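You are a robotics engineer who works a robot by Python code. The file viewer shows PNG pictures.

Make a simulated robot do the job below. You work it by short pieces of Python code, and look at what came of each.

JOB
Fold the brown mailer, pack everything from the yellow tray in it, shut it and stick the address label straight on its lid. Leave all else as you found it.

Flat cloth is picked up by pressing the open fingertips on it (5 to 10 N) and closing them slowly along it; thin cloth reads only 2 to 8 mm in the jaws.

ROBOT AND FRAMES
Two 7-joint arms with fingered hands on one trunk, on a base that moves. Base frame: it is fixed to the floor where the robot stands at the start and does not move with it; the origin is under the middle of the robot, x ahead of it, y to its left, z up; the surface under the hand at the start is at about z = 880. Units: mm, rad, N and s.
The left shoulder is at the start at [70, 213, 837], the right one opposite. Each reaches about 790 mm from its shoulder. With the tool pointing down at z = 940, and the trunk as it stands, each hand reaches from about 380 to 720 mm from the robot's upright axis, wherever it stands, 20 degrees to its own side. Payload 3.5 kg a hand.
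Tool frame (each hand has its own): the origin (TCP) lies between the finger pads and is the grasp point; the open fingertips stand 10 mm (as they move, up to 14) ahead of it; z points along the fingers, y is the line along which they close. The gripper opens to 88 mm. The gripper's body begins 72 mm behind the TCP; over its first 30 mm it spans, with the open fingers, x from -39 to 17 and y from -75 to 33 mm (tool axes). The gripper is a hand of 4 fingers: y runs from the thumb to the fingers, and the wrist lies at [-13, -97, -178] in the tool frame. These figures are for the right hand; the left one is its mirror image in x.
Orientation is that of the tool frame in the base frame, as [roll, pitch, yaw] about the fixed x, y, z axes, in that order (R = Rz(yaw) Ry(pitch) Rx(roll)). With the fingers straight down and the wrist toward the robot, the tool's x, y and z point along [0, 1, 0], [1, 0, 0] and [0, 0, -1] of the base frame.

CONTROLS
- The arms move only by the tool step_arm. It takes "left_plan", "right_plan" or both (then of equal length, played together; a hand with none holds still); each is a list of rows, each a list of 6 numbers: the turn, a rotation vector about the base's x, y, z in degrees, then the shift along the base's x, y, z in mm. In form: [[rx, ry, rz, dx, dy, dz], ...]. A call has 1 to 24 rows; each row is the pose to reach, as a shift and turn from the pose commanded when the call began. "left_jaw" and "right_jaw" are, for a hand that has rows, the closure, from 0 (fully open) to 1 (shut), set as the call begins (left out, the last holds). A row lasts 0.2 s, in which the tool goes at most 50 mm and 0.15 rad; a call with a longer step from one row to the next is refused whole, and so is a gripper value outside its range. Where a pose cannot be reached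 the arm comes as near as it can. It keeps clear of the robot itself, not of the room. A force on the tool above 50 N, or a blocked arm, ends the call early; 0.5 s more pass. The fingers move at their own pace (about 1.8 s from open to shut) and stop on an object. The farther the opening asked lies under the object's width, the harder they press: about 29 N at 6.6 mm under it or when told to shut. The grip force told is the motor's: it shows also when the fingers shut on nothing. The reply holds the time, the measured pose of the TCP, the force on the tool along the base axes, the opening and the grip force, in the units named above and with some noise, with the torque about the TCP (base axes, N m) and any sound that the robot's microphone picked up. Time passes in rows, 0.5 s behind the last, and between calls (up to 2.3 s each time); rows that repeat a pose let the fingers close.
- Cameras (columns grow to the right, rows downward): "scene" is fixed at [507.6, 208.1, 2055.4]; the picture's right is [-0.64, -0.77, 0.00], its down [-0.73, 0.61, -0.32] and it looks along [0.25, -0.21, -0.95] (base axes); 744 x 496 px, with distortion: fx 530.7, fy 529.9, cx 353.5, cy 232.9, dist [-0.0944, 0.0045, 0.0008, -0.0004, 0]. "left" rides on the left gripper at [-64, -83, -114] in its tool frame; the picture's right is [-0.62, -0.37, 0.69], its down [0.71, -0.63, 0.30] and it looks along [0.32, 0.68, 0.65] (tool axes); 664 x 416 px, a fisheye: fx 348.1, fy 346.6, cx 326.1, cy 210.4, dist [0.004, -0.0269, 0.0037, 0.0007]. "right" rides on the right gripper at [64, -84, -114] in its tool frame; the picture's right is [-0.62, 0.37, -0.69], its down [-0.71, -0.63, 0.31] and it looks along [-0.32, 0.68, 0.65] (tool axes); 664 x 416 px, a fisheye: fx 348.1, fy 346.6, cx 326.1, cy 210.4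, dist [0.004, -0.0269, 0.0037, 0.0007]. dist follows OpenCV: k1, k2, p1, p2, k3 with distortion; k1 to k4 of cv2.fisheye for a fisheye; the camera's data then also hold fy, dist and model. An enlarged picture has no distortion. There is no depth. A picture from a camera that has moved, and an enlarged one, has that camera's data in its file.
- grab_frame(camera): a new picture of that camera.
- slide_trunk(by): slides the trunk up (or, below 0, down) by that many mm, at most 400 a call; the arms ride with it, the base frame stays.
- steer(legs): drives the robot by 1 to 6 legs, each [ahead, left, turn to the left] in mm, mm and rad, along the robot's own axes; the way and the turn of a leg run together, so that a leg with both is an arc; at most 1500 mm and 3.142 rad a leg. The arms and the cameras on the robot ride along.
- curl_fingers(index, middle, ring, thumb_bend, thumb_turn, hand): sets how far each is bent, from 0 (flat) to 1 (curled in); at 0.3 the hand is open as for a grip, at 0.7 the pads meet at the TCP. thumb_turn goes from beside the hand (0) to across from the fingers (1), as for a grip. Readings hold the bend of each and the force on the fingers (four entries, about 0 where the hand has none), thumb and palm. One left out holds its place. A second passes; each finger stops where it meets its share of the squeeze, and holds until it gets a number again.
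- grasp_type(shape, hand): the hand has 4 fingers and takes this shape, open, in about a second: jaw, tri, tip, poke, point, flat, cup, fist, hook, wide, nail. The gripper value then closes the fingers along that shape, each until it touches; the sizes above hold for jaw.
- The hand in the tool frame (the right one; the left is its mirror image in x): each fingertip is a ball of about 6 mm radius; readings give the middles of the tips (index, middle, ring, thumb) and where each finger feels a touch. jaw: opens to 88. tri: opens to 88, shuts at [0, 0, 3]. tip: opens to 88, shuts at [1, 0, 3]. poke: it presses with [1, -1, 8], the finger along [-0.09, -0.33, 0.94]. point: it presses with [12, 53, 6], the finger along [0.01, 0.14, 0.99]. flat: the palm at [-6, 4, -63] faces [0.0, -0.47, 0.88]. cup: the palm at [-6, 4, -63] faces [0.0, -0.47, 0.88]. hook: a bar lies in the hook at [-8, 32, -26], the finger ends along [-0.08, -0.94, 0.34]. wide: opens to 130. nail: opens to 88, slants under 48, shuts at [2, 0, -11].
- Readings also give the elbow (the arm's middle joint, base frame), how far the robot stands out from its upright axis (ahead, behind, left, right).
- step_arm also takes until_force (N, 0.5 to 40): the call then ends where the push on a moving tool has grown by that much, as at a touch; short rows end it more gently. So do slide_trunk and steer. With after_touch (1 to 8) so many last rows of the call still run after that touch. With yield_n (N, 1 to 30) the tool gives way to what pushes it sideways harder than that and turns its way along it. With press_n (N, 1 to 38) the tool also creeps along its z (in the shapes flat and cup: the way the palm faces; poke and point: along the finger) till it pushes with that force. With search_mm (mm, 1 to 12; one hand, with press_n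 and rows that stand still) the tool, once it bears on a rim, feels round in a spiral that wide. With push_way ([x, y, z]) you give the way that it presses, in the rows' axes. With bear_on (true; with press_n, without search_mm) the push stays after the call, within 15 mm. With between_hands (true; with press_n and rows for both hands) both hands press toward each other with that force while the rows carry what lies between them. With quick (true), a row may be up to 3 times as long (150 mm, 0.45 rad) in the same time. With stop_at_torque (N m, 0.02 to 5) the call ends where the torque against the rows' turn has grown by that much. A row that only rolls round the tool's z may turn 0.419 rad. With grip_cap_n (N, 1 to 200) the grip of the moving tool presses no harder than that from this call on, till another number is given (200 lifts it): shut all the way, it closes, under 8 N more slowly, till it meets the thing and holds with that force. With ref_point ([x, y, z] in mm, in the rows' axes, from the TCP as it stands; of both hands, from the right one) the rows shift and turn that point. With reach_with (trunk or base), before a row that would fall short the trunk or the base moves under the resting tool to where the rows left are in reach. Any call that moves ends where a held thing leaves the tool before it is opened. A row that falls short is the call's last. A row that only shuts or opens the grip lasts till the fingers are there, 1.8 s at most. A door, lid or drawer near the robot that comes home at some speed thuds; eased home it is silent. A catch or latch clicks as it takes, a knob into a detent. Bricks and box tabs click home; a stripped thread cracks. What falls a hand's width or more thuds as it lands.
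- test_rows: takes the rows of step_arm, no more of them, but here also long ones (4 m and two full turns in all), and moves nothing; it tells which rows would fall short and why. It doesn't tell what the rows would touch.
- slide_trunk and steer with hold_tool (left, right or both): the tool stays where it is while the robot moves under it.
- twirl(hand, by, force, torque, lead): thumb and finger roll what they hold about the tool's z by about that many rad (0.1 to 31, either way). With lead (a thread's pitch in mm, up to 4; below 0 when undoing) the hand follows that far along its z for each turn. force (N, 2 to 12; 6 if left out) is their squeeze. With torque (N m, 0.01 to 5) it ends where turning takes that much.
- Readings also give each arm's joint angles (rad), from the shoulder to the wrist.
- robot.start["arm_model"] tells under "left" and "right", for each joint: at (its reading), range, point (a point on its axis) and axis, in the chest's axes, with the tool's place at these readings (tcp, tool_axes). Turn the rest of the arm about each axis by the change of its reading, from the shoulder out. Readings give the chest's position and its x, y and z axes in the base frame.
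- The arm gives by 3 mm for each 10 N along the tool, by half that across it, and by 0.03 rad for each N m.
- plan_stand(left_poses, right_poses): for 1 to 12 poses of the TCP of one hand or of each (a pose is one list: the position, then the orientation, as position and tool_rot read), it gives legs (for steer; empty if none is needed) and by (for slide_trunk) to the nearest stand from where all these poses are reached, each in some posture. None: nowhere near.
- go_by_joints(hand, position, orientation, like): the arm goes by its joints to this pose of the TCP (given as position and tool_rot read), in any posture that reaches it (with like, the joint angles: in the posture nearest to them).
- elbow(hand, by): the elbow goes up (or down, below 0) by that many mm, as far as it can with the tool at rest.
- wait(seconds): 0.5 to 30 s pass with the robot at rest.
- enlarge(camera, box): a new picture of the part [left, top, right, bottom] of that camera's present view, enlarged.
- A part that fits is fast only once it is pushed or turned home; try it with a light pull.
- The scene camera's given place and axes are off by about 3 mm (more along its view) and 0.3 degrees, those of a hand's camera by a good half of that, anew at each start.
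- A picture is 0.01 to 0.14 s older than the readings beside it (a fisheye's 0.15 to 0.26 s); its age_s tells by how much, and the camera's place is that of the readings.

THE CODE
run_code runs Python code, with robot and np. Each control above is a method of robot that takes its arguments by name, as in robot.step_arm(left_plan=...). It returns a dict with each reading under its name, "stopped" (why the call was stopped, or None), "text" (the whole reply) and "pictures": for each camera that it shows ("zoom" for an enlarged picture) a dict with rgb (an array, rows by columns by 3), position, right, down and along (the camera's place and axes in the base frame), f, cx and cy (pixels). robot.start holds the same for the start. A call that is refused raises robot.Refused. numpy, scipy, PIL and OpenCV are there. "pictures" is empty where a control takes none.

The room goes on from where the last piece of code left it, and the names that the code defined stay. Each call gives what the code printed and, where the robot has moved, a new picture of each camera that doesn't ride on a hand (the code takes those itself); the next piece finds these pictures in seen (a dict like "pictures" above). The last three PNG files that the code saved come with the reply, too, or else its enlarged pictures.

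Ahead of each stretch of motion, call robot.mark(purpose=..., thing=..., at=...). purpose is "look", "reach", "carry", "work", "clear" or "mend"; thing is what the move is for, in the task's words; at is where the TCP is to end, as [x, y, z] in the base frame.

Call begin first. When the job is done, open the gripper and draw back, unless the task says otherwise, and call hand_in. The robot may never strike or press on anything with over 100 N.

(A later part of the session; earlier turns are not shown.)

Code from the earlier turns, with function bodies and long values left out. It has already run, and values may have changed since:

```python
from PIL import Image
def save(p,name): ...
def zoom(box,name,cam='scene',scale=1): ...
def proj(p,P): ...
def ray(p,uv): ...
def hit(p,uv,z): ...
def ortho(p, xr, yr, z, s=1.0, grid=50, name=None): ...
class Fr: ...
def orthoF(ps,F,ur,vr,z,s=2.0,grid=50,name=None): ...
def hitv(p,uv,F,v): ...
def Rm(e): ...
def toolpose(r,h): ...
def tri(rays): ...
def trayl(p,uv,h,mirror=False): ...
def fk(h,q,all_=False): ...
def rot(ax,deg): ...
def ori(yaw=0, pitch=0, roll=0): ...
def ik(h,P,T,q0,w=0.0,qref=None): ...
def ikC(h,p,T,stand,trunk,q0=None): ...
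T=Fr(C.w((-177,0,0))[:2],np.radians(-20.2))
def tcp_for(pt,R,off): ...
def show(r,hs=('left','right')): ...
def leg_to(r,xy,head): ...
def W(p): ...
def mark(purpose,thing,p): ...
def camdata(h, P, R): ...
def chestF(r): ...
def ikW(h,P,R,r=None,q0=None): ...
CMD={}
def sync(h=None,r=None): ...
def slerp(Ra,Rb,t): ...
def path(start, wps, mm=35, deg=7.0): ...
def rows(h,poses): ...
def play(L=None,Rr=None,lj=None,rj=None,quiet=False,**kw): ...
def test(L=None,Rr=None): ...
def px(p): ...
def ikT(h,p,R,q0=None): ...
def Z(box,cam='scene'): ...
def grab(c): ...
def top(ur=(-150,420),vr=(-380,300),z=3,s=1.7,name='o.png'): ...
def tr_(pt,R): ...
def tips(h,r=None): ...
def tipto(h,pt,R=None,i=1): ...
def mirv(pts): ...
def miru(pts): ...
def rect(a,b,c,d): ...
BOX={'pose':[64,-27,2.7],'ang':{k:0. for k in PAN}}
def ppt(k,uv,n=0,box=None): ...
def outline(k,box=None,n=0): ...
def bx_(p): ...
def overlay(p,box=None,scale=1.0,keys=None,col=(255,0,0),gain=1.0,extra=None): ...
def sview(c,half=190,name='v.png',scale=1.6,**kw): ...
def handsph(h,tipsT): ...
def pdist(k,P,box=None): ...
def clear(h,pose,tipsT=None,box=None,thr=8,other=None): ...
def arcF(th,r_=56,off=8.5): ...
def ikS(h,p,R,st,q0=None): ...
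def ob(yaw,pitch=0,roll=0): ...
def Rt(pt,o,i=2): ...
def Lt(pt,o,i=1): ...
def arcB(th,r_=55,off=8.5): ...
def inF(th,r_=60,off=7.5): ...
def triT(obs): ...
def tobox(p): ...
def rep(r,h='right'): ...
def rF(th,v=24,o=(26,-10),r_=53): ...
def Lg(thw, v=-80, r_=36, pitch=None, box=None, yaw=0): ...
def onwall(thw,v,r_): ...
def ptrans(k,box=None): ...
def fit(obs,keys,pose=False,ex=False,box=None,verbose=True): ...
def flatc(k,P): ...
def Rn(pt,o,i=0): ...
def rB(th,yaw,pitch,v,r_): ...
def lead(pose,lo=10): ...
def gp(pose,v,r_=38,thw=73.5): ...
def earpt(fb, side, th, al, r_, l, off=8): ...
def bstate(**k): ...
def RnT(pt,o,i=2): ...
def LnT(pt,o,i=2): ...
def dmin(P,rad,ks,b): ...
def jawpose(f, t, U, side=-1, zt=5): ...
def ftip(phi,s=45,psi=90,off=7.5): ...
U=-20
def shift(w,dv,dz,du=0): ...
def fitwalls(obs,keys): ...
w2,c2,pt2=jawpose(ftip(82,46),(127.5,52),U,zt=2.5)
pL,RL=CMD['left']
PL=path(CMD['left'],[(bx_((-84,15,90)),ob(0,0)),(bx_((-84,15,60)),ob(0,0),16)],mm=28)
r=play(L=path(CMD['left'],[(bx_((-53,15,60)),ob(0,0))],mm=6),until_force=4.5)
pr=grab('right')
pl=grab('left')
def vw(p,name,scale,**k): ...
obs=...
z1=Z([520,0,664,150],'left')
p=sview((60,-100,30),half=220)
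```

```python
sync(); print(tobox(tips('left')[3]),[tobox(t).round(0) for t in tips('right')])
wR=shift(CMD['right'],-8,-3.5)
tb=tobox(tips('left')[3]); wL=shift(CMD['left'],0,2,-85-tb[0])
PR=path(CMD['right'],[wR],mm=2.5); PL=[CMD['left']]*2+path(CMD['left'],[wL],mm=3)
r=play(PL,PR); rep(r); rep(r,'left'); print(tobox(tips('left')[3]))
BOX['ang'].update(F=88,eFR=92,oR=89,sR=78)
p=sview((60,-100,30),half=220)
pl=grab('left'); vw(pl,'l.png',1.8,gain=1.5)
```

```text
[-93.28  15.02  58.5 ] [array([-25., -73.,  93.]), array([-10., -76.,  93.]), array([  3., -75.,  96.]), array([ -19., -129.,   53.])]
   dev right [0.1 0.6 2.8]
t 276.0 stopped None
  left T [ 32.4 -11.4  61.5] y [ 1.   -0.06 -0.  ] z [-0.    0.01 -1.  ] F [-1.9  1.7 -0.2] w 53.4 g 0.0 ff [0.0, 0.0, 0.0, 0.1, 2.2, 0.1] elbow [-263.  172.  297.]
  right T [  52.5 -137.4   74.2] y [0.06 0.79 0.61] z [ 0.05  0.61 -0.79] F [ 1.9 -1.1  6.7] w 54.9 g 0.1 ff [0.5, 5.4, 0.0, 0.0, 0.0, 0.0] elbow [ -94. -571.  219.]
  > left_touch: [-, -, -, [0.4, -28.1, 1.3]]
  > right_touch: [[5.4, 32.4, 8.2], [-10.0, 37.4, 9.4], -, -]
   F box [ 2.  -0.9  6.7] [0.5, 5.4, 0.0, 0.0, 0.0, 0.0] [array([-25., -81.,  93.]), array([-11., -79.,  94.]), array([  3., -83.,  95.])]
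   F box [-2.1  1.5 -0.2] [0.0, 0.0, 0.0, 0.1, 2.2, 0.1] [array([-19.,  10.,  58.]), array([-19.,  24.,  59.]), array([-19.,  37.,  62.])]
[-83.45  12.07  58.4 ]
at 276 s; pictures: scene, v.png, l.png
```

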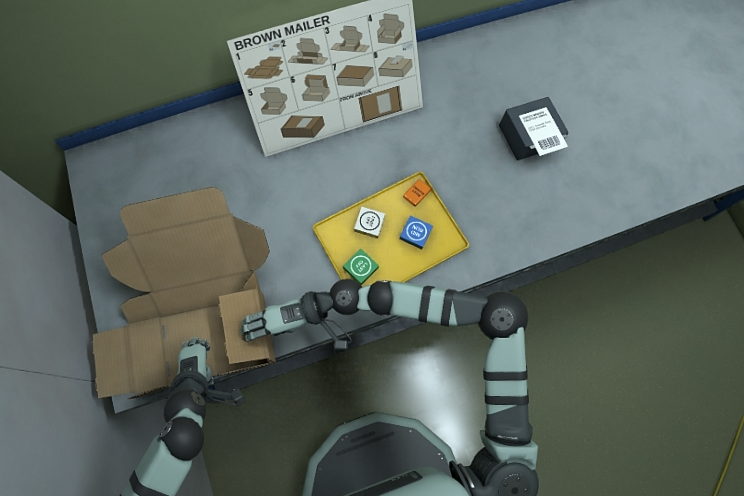

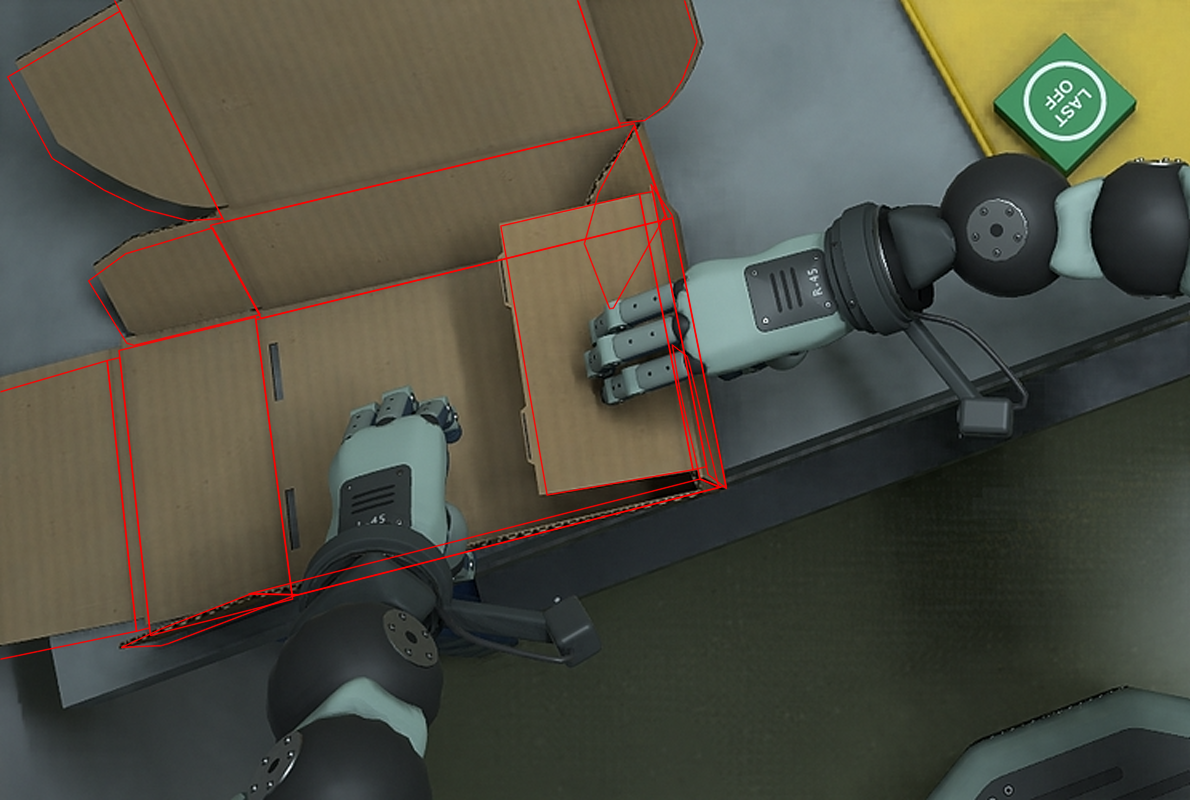

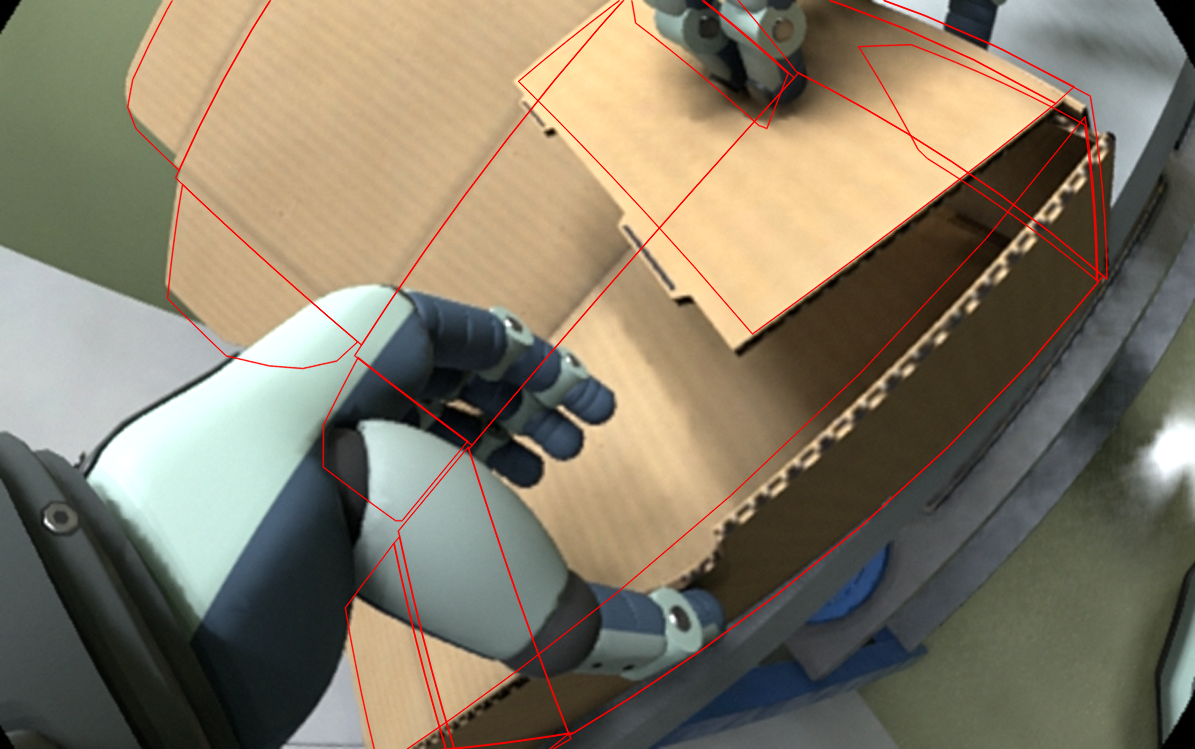

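```python
obs=[(pl,'F',(-151.5,-115.5),np.array((1110,135))/1.8),(pl,'iR',(-70.5,-274.5),np.array((739,351))/1.8),(pl,'iR',(70.5,-274.5),np.array((515,80))/1.8),(pl,'oR',(-78,-194.5),np.array((1083,106))/1.8),
(p,'oL',(78,194.5),np.array((115,346))/1.6),(p,'base',(76.5,118.5),np.array((257,309))/1.6),(p,'iR',(70.5,-274.5),np.array((499,224))/1.6),(p,'iR',(-70.5,-274.5),np.array((542,494))/1.6),
(p,'lid',(151.5,108),np.array((226,206))/1.6),(p,'dL',(271,173),np.array((17,63))/1.6),(p,'B',(151.5,-115.5),np.array((639,123))/1.6),(p,'oR',(-78,-118.5),np.array((724,486))/1.6),(p,'eFL',(-133.5,188),np.array((120,645))/1.6)]
fit(obs,['F','B','lid','oR','sR'],pose=True)
BOX['ang']['eFR']=100
z1=Z([545,20,645,120],'left'); vw(z1,'l.png',1.4,gain=1.5,keys=[])
z2=Z([420,40,640,260],'left'); vw(z2,'l2.png',1.4,gain=2.5,keys=['eFR','eBR'])
pr=grab('right'); vw(pr,'r.png',1.8,gain=1.3,keys=[])
```

```text
{'F': 83.7, 'B': 55.0, 'lid': -2.0, 'oR': 90.5, 'sR': 76.7} [ 83.7 -30.3  -6.6] dz,pitch,roll(right up) [0 0 0] res mm [-0.7  0.3 -0.3 -1.3  0.6  0.5  0.2 -0.1  3.4 -3.6  0.2  1.7  0.  -0.1 -0.8 -0.1  1.1  2.6 -1.3 -0.4 -0.8 -2.2  0.   1.6 -0.4  0.5]
at 276 s; pictures: l.png, l2.png, r.png
```

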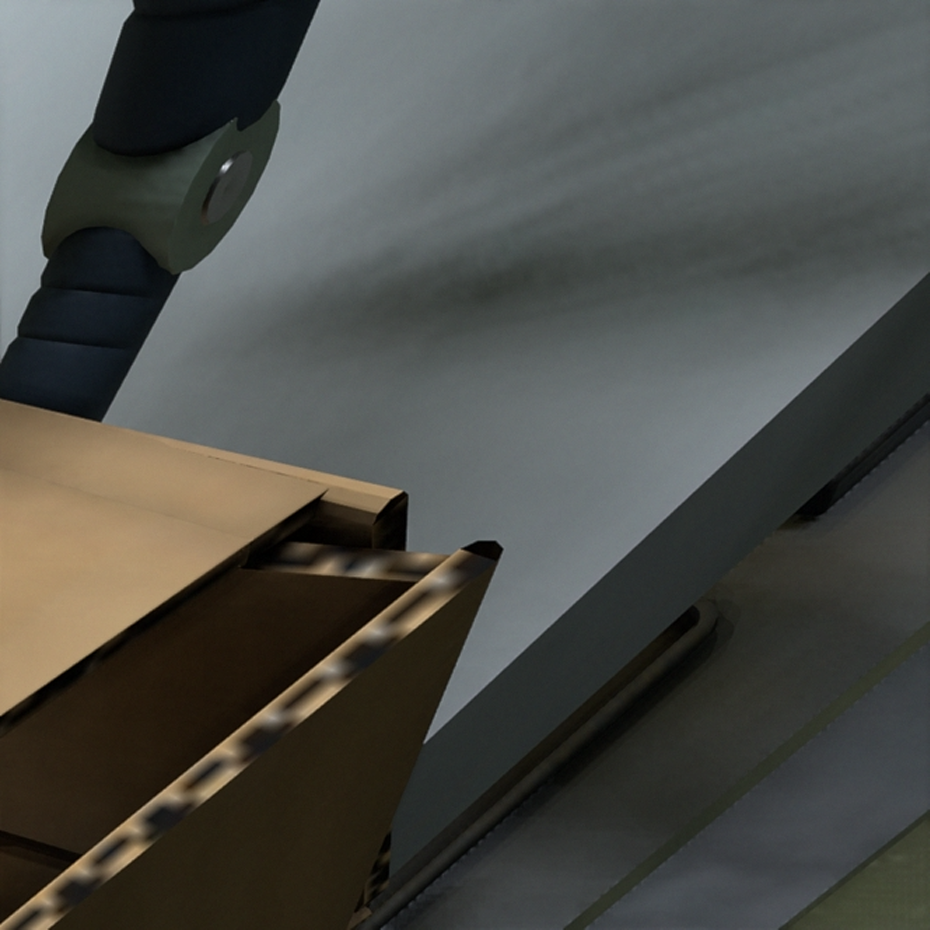

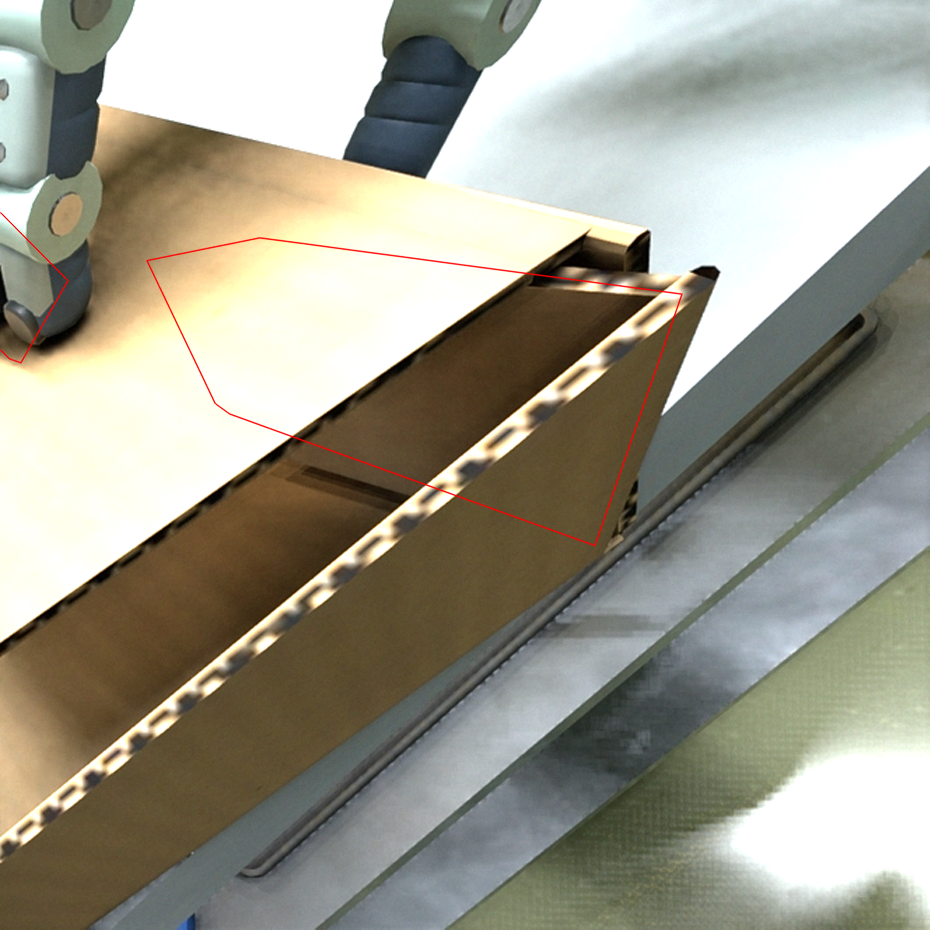

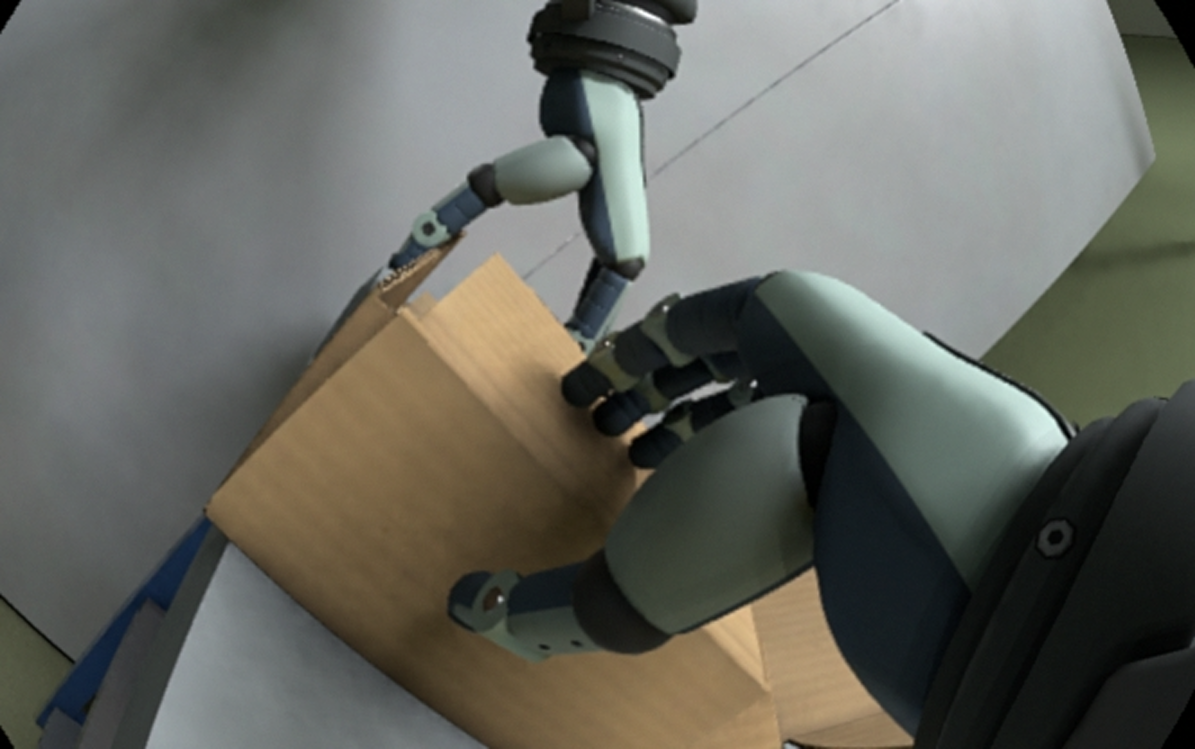

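```python
PR=path(CMD['right'],[shift(CMD['right'],-5.5,-1)],mm=2); PL=path(CMD['left'],[shift(CMD['left'],0,0,2.5)],mm=1)
r=play(PL,PR); rep(r); rep(r,'left'); print(tobox(tips('left')[3]))
BOX['ang'].update(F=86,eFR=90,oR=87,sR=80)
z2=Z([420,40,640,260],'left'); vw(z2,'l2.png',1.4,gain=2.0,keys=['eFR','F'])
p=sview((60,-100,30),half=220)
pl=grab('left'); vw(pl,'l.png',1.8,gain=1.5)
```

```text
dev right [-0.5  1.5  3.7]
t 277.1 stopped None
  left T [ 35.2 -11.   61.9] y [ 1.   -0.06 -0.  ] z [-0.    0.01 -1.  ] F [-0.7  1.7  1.1] w 50.7 g 0.1 ff [0.0, 0.0, 0.0, 0.0, 1.4, 0.1] elbow [-260.  170.  293.]
  right T [  51.2 -141.9   74.1] y [0.05 0.79 0.61] z [ 0.05  0.61 -0.79] F [2.2 1.5 8.5] w 55.6 g 0.1 ff [0.8, 6.8, 0.0, 0.0, 0.0, 0.1] elbow [ -96. -577.  222.]
  > left_touch: [-, -, -, [-0.8, -26.1, 1.5]]
  > right_touch: [[5.0, 32.7, 8.3], [-9.9, 35.8, 10.4], -, -]
   F box [2.1 1.7 8.5] [0.8, 6.8, 0.0, 0.0, 0.0, 0.1] [array([-26., -86.,  91.]), array([-12., -84.,  93.]), array([  2., -87.,  95.])]
   F box [-0.9  1.7  1.1] [0.0, 0.0, 0.0, 0.0, 1.4, 0.1] [array([-18.,  11.,  58.]), array([-18.,  25.,  59.]), array([-19.,  38.,  62.])]
[-82.84  10.6   60.4 ]
at 277 s; pictures: scene, l2.png, v.png, l.png
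```

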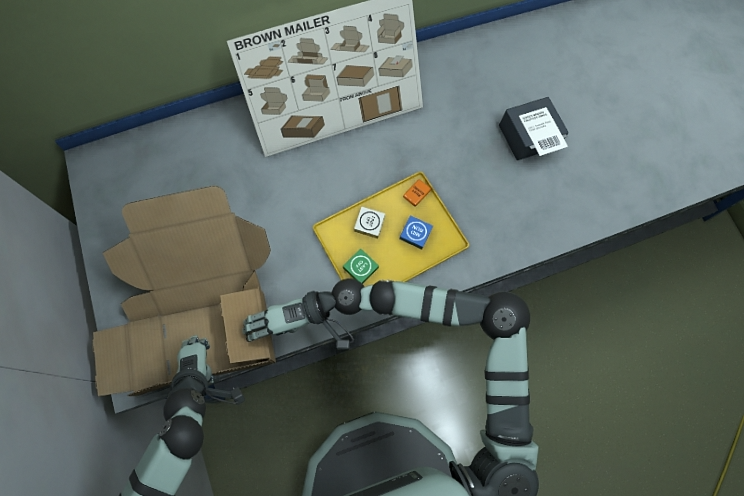

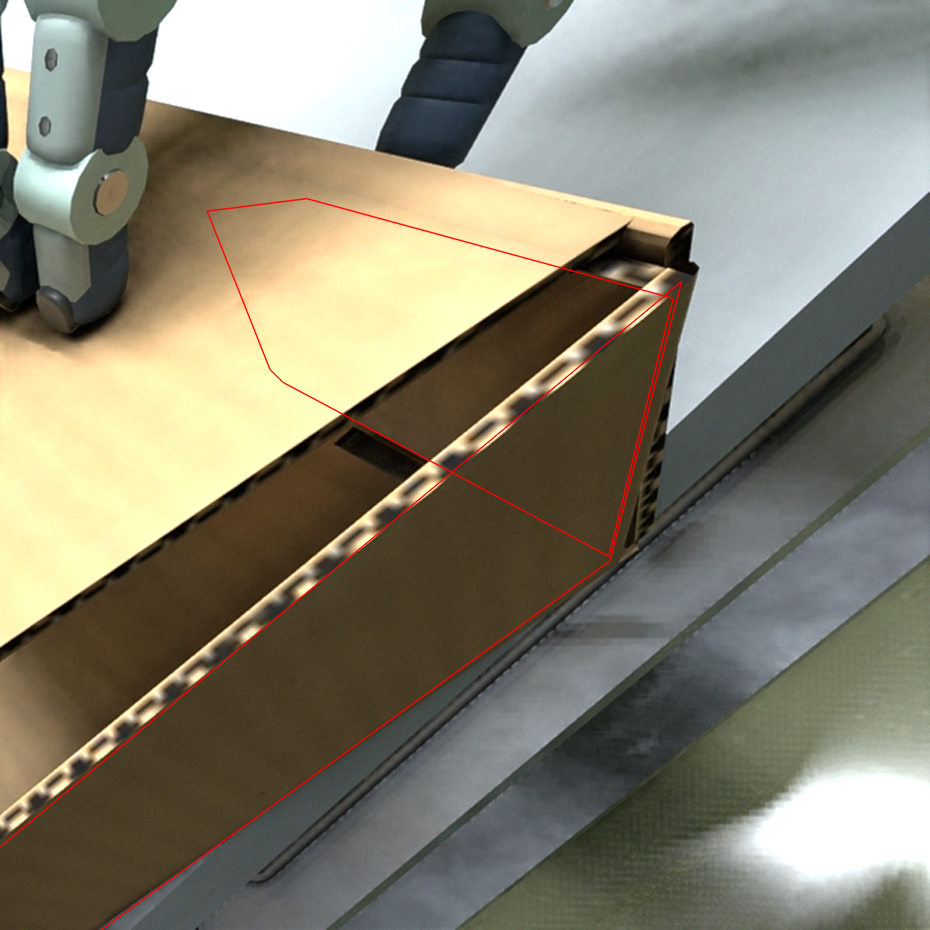

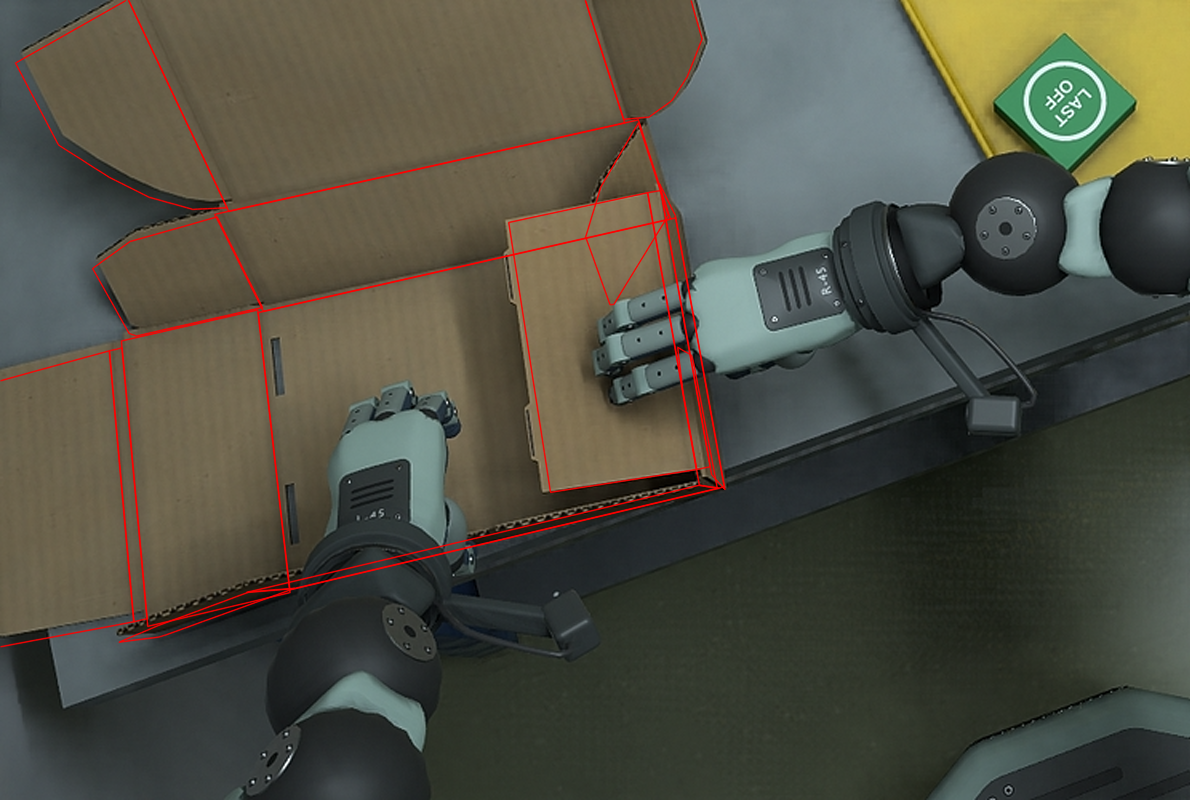

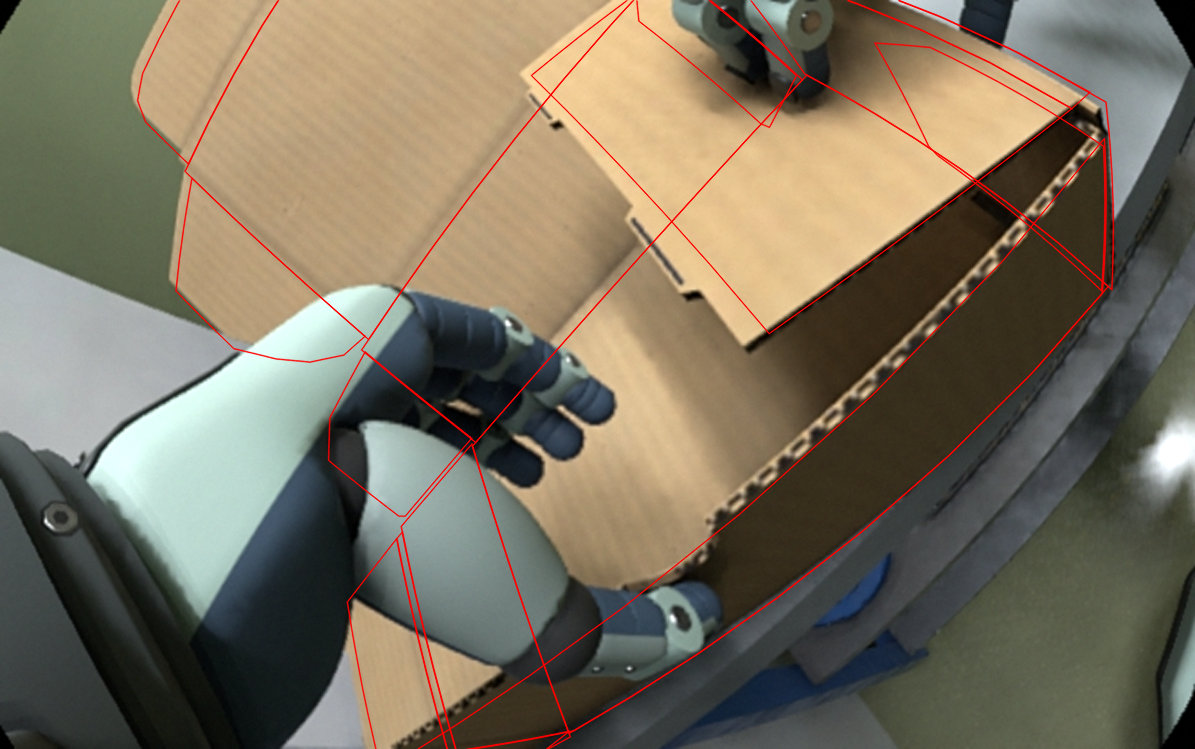

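```python
obs=[(pl,'F',(-151.5,-115.5),np.array((1103,133))/1.8),(pl,'iR',(-70.5,-274.5),np.array((749,348))/1.8),(pl,'iR',(70.5,-274.5),np.array((521,73))/1.8),(pl,'oR',(-78,-194.5),np.array((1100,108))/1.8),
(p,'oL',(78,194.5),np.array((118,338))/1.6),(p,'base',(76.5,118.5),np.array((260,304))/1.6),(p,'iR',(70.5,-274.5),np.array((504,220))/1.6),(p,'iR',(-70.5,-274.5),np.array((544,491))/1.6),
(p,'lid',(151.5,108),np.array((230,201))/1.6),(p,'dL',(271,173),np.array((23,52))/1.6),(p,'B',(151.5,-115.5),np.array((642,121))/1.6),(p,'oR',(-78,-118.5),np.array((724,486))/1.6)]
fit(obs,['F','B','lid','oR','sR'],pose=True)
e0=tobox(ppt('tuck',(370,-20))); print(e0)
def Lhook(u,z,pt,v=-20): R=ob(0,pt); return (tcp_for(bx_((u,v+9,z)),R,np.array([9,37,3.5])),R)
sync('left')
wA=Lhook(e0[0]+16,e0[2]+24,24); wB_=Lhook(e0[0]+14,e0[2]-19,24)
PL=path(CMD['left'],[shift(CMD['left'],0,0,-13)+(7,),shift(CMD['left'],0,45,-14)+(23,),(bx_((40,0,200)),ob(0,12)),(bx_((150,-15,255)),ob(0,20)),wA,wB_+(15,)],mm=42)
tl3=np.array([[-5.9,36,3.6],[9.4,37,3.5],[23.5,37,0.1],[0,-37,1.4]])
for w in PL[4:]: print(clear('left',w,tl3,thr=8,other=('right',CMD['right'])),end='')
test(L=PL)
mark('reach','lid of the mailer (top edge)',wB_[0])
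r=play(L=PL,lj=0.3); rep(r,'left'); rep(r)
BOX['ang']['F']=83
p=sview((130,-60,80),half=260,extra=list(tips('left')))
pl=grab('left'); vw(pl,'l.png',1.8,gain=1.3)
pr=grab('right'); vw(pr,'r.png',1.8,gain=1.3,keys=['F','oR','iR'])
```

```text
{'F': 86.4, 'B': 54.5, 'lid': -3.1, 'oR': 89.5, 'sR': 76.2} [ 84.8 -31.2  -7.1] dz,pitch,roll(right up) [0 0 0] res mm [-0.4  0.5 -0.1 -1.7  0.7  0.4 -0.6  0.6  2.9 -2.3 -0.3  2.   0.1  0.  -0.4 -0.1  0.7  2.3 -1.  -0.4 -0.6 -2.1  0.1  1.5]
[256.41 -20.   233.29]
{}{}{}{}{}{}{}{}{}{}{}{'tuck:idx': 6, 'tuck:mid': 8, 'tuck:ring': 6}{'lid:thumb': 6, 'tuck:idx': 1, 'tuck:thumb': 6, 'tuck:mid': 6, 'tuck:ring': 4}every row is in reach
left fingertips at the last pose, as now bent (base frame): [[1044.0, 195.0, 1092.0], [1051.0, 207.0, 1092.0], [1057.0, 220.0, 1095.0], [994.0, 225.0, 1067.0]]
t 281.0 stopped None
  left T [316.2 -80.5 204.2] y [ 0.91 -0.11  0.41] z [ 0.41 -0.05 -0.91] F [ 0.3  1.  -0.8] w 62.0 g 0.1 ff [0.0, 0.0, 0.1, 0.0, 0.0, 0.1] elbow [-122.    2.  298.]
  > right_touch: [-, [-10.4, 33.6, 10.0], -, -]
   F box [ 0.2  1.  -0.8] [0.0, 0.0, 0.1, 0.0, 0.0, 0.1] [array([270., -25., 216.]), array([271., -11., 217.]), array([269.,   3., 220.])]
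   F box [-0.6  1.6  8.8] [0.1, 8.0, 0.0, 0.0, 0.0, 0.0] [array([-29., -86.,  92.]), array([-13., -86.,  92.]), array([  0., -86.,  96.])]
at 281 s; pictures: scene, v.png, l.png, r.png
```

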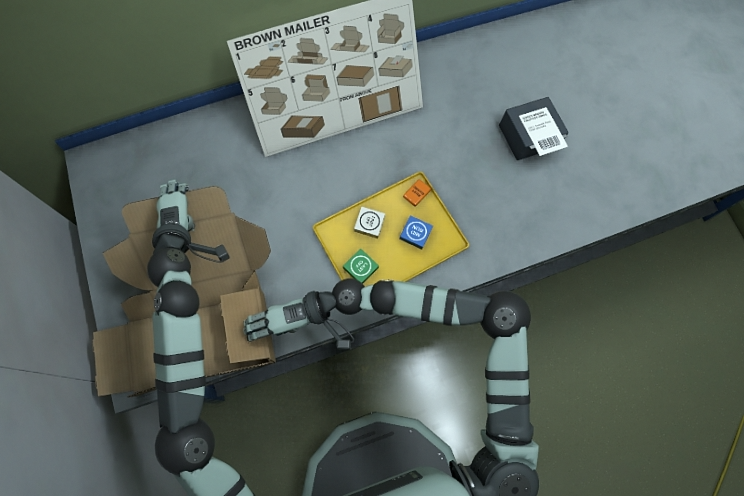

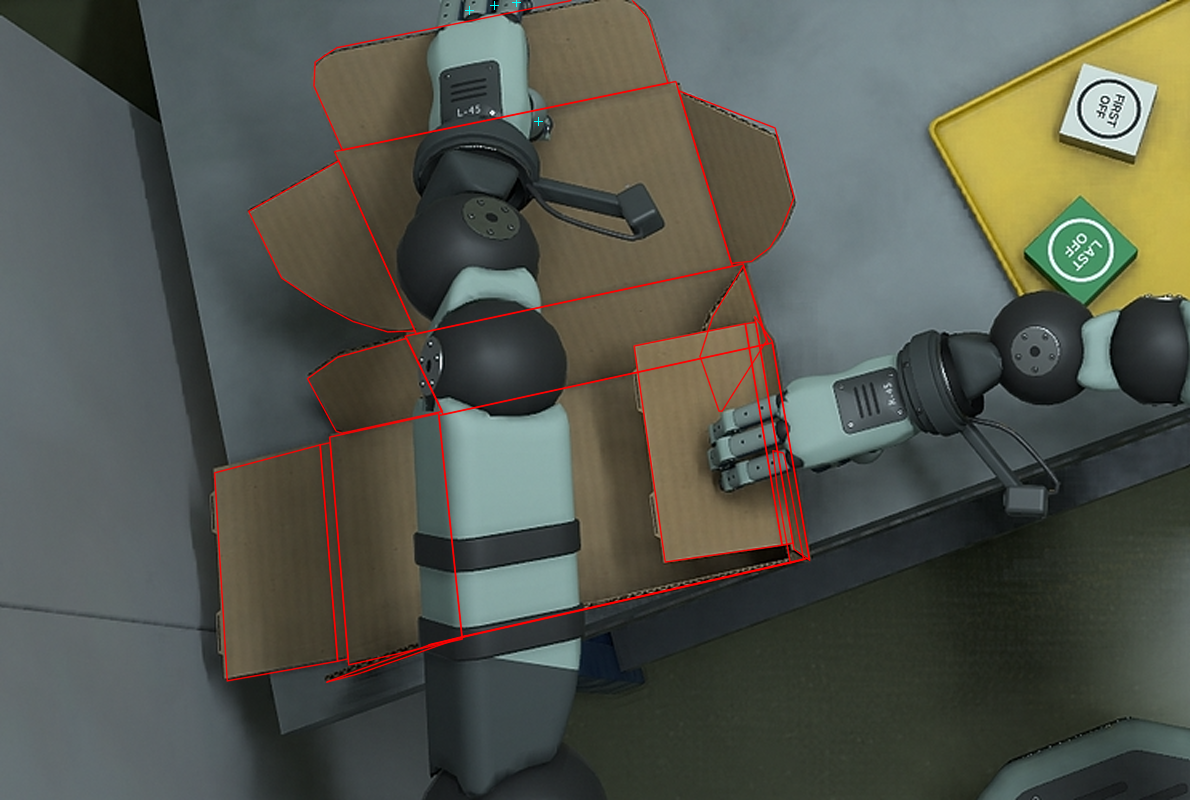

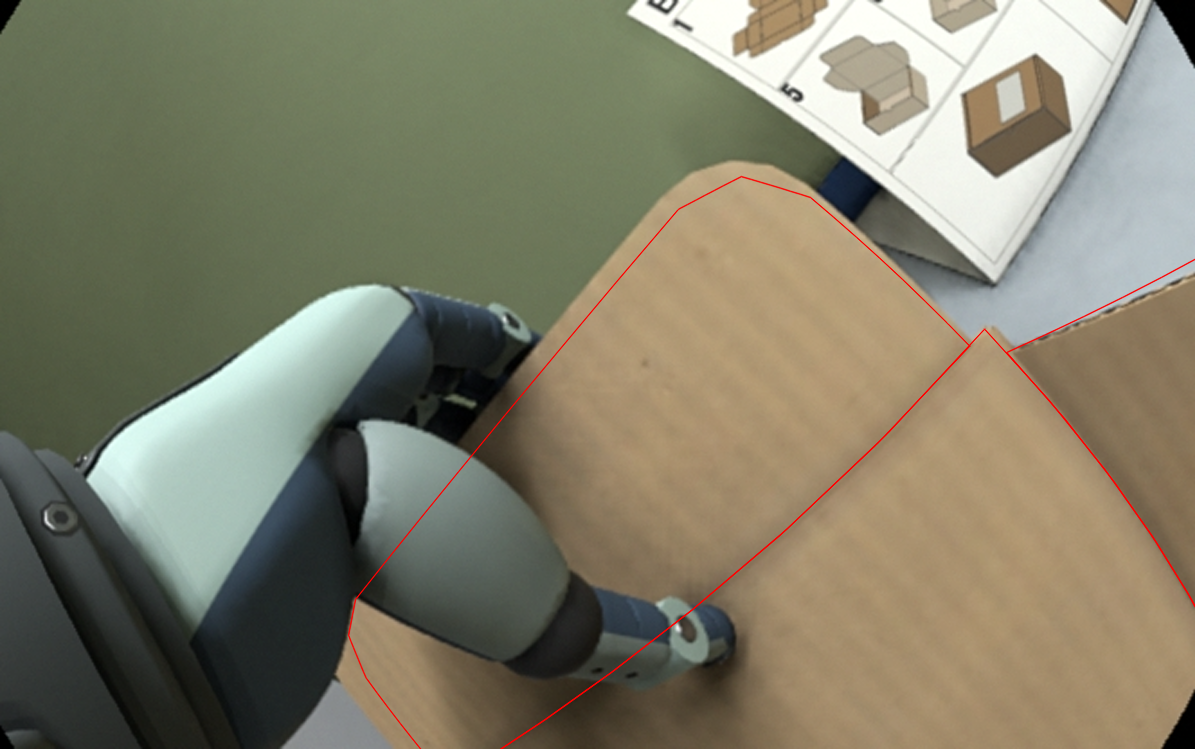

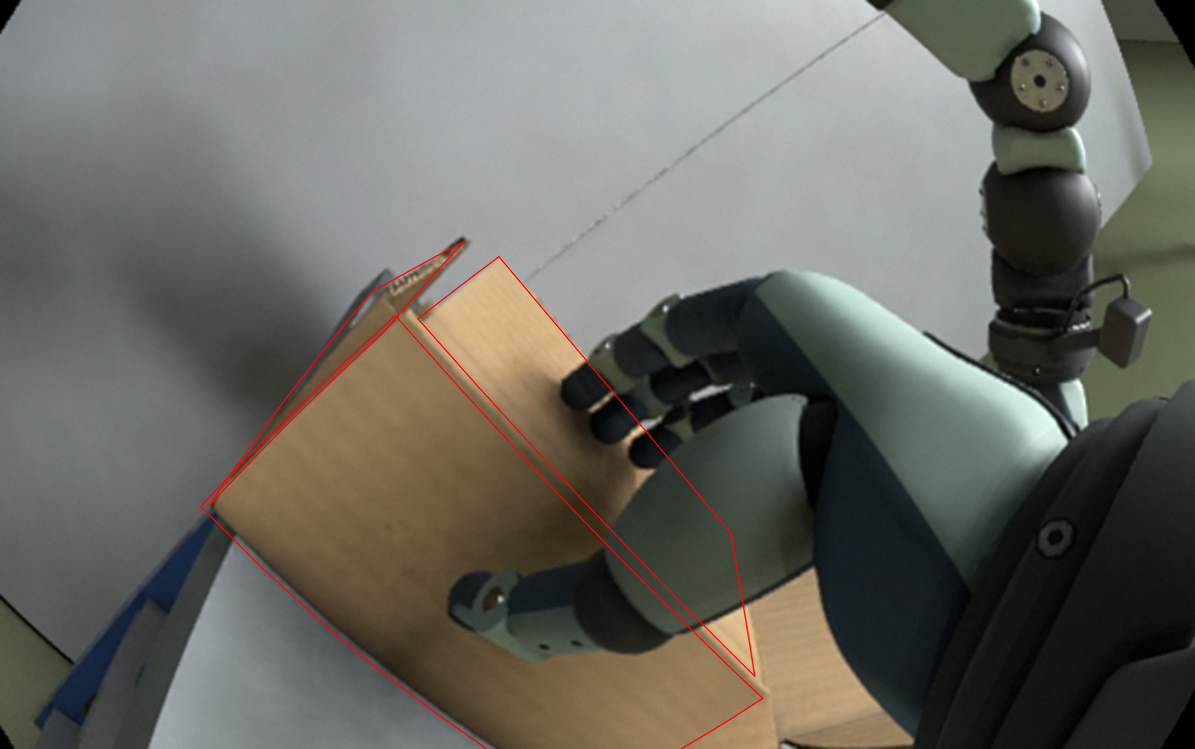

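```python
sync('left')
wl=[Lhook(240,240,22),Lhook(185,263,17),Lhook(122,275,12),Lhook(70,275,8)]
PL=path(CMD['left'],wl,mm=20); test(L=PL)
mark('work','back wall of the mailer (pull upright by the lid)',PL[-1][0])
r=play(L=PL); rep(r,'left'); rep(r)
BOX['ang'].update(B=84,lid=10,tuck=3,eBR=95)
p=sview((80,-60,80),half=240,extra=list(tips('left')))
pr=grab('right'); vw(pr,'r.png',1.8,gain=1.3)
pl=grab('left'); vw(pl,'l.png',1.8,gain=1.5)
```

```text
every row is in reach
left fingertips at the last pose, as now bent (base frame): [[869.0, 285.0, 1153.0], [876.0, 297.0, 1153.0], [882.0, 310.0, 1156.0], [806.0, 324.0, 1143.0]]
t 284.3 stopped None
  left T [113.5 -54.2 272. ] y [ 0.98 -0.13  0.14] z [ 0.14 -0.02 -0.99] F [-0.2 -0.5  0.3] w 62.4 g 0.2 ff [0.3, 0.1, 0.0, 0.0, 0.0, 0.1] elbow [-241.   71.  372.]
  > right_touch: [-, [-9.1, 31.9, 9.9], -, -]
   F box [-0.2 -0.5  0.3] [0.3, 0.1, 0.0, 0.0, 0.0, 0.1] [array([ 68., -25., 274.]), array([ 68., -11., 275.]), array([ 68.,   4., 278.])]
   F box [ 0.2 -0.1  1.6] [0.0, 1.7, 0.0, 0.1, 0.1, 0.0] [array([-25., -87.,  86.]), array([-11., -87.,  84.]), array([  4., -87.,  89.])]
at 284 s; pictures: scene, v.png, r.png, l.png
```

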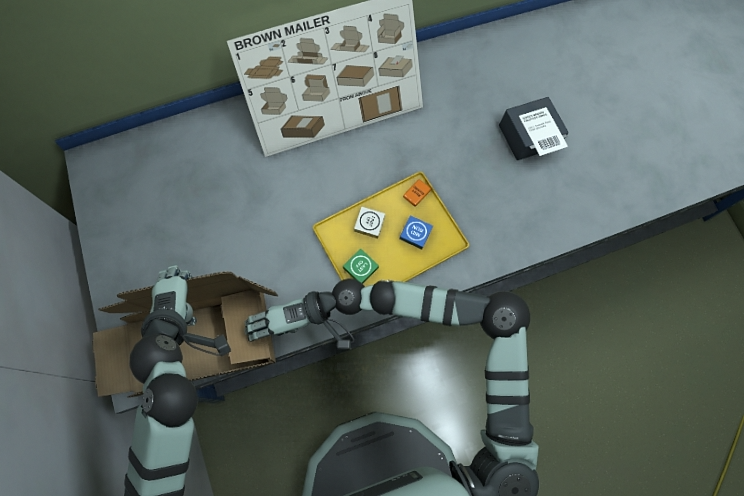

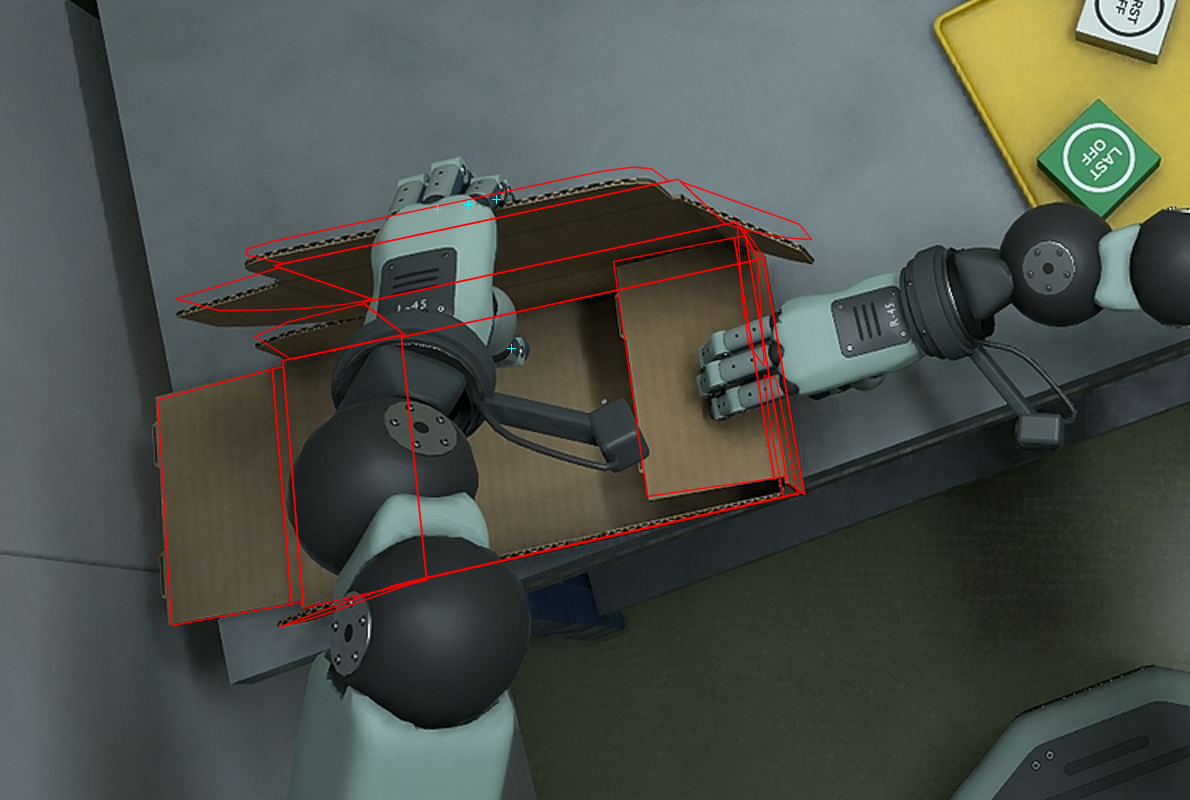

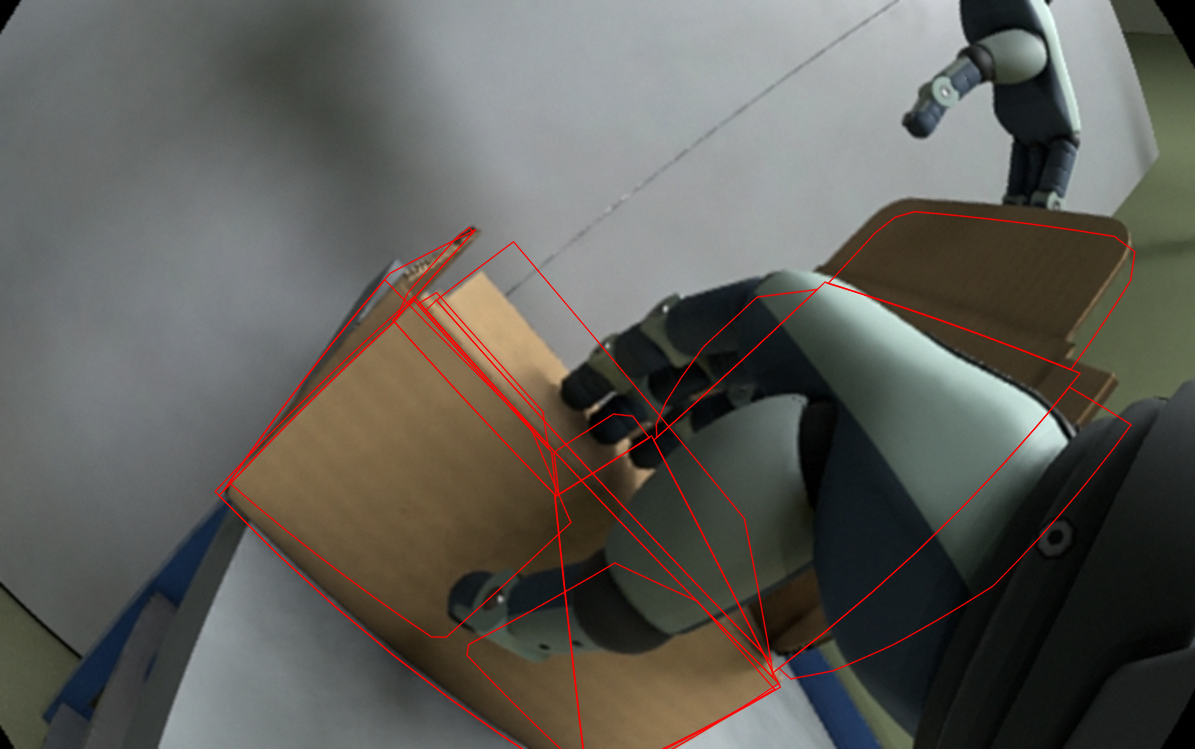

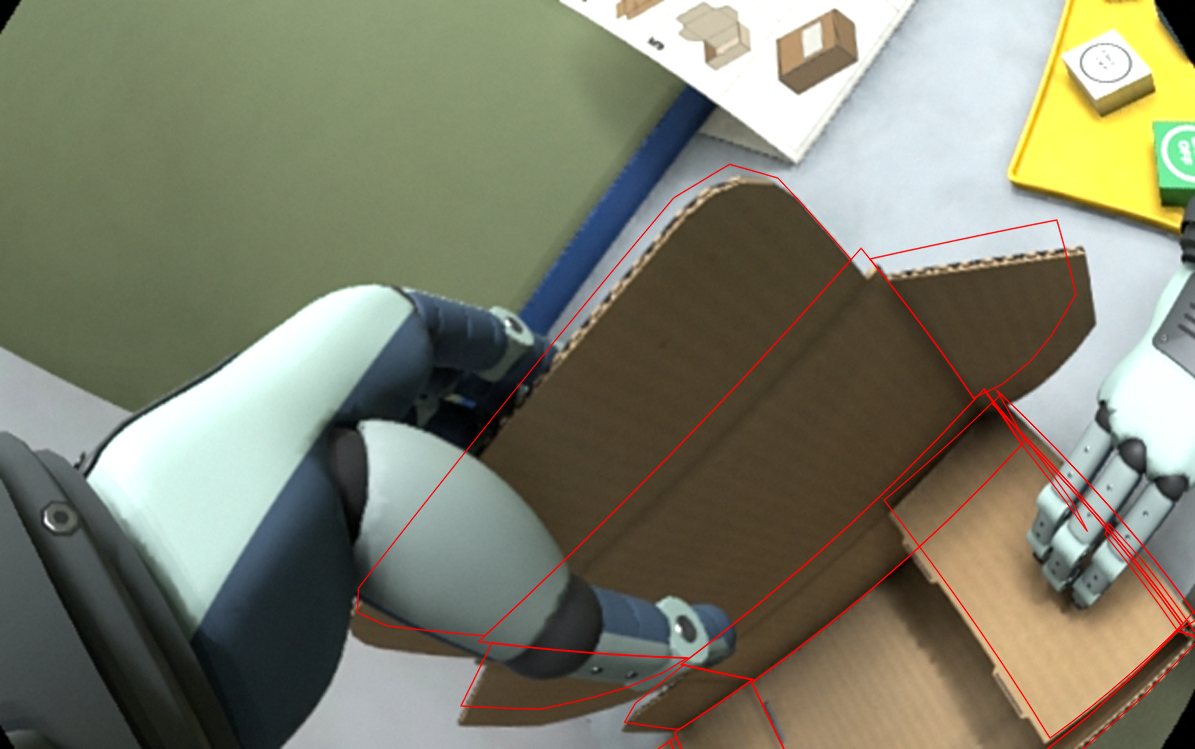

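```python
BOX['ang'].update(B=90,lid=5,tuck=1,eBR=90,sR=90,F=85,dR=24)
sync()
def ft2(ph,s): 
    f=ftip(ph,s); f[0]-=7*max(0,ph-90)/90; return f
steps=[jawpose(ft2(112,33),(127.5,50),U,zt=2.5),jawpose(ft2(140,38),(126.5,44),U,zt=2.5)]
for w,c,pt in steps: print(tobox(w[0]).round(1),c,pt)
mark('work','right inner side panel of the mailer (roll down and lock)',steps[-1][0][0])
w,c,pt=steps[0]
PR=path(CMD['right'],[w],mm=4,deg=2.5); PL=path(CMD['left'],[shift(CMD['left'],0,0,5)],mm=2)
r=play(PL,PR,rj=c,quiet=True); rep(r); print(tobox(tips('right')[3]))
pl0=grab('left')
w,c,pt=steps[1]
r=play(Rr=path(CMD['right'],[w],mm=4,deg=4),rj=c); rep(r); print(tobox(tips('right')[3]))
BOX['ang'].update(sR=90,iR=50,B=89,oR=90)
p=sview((80,-80,50),half=180)
pl=grab('left'); z2=Z([420,200,664,416],'left'); vw(z2,'l.png',1.4,gain=1.4)
pr=grab('right'); vw(pr,'r.png',1.8,gain=1.3,keys=['F','oR','iR'])
```

```text
[ -20.  -106.6   64. ] 0.57 28.1
[ -20.  -106.1   51.8] 0.64 14.3
   F box [-0.3 -0.6  3.6] [1.8, 1.2, 0.1, 0.1, 1.0, 0.0] [array([-27., -83.,  75.]), array([-13., -80.,  76.]), array([  1., -85.,  78.])]
[ -21.62 -124.61   53.9 ]
   dev right [-2.7 -0.6  4. ]
t 287.6 stopped None
  right T [  49.1 -134.6   55.8] y [0.12 0.96 0.25] z [ 0.03  0.25 -0.97] F [-0.4 -0.9  5.8] w 32.4 g 4.9 ff [3.2, 0.8, 0.3, 0.1, 2.2, 0.0] elbow [-111. -512.  282.]
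  > right_touch: [[4.7, 19.8, 5.7], [-10.3, 19.6, 5.6], -, [0.0, -13.5, 3.2]]
   F box [-0.3 -0.9  5.8] [3.2, 0.8, 0.3, 0.1, 2.2, 0.0] [array([-27., -84.,  59.]), array([-13., -83.,  59.]), array([  1., -86.,  61.])]
[ -22.61 -123.92   49.3 ]
at 288 s; pictures: scene, v.png, l.png, r.png
```

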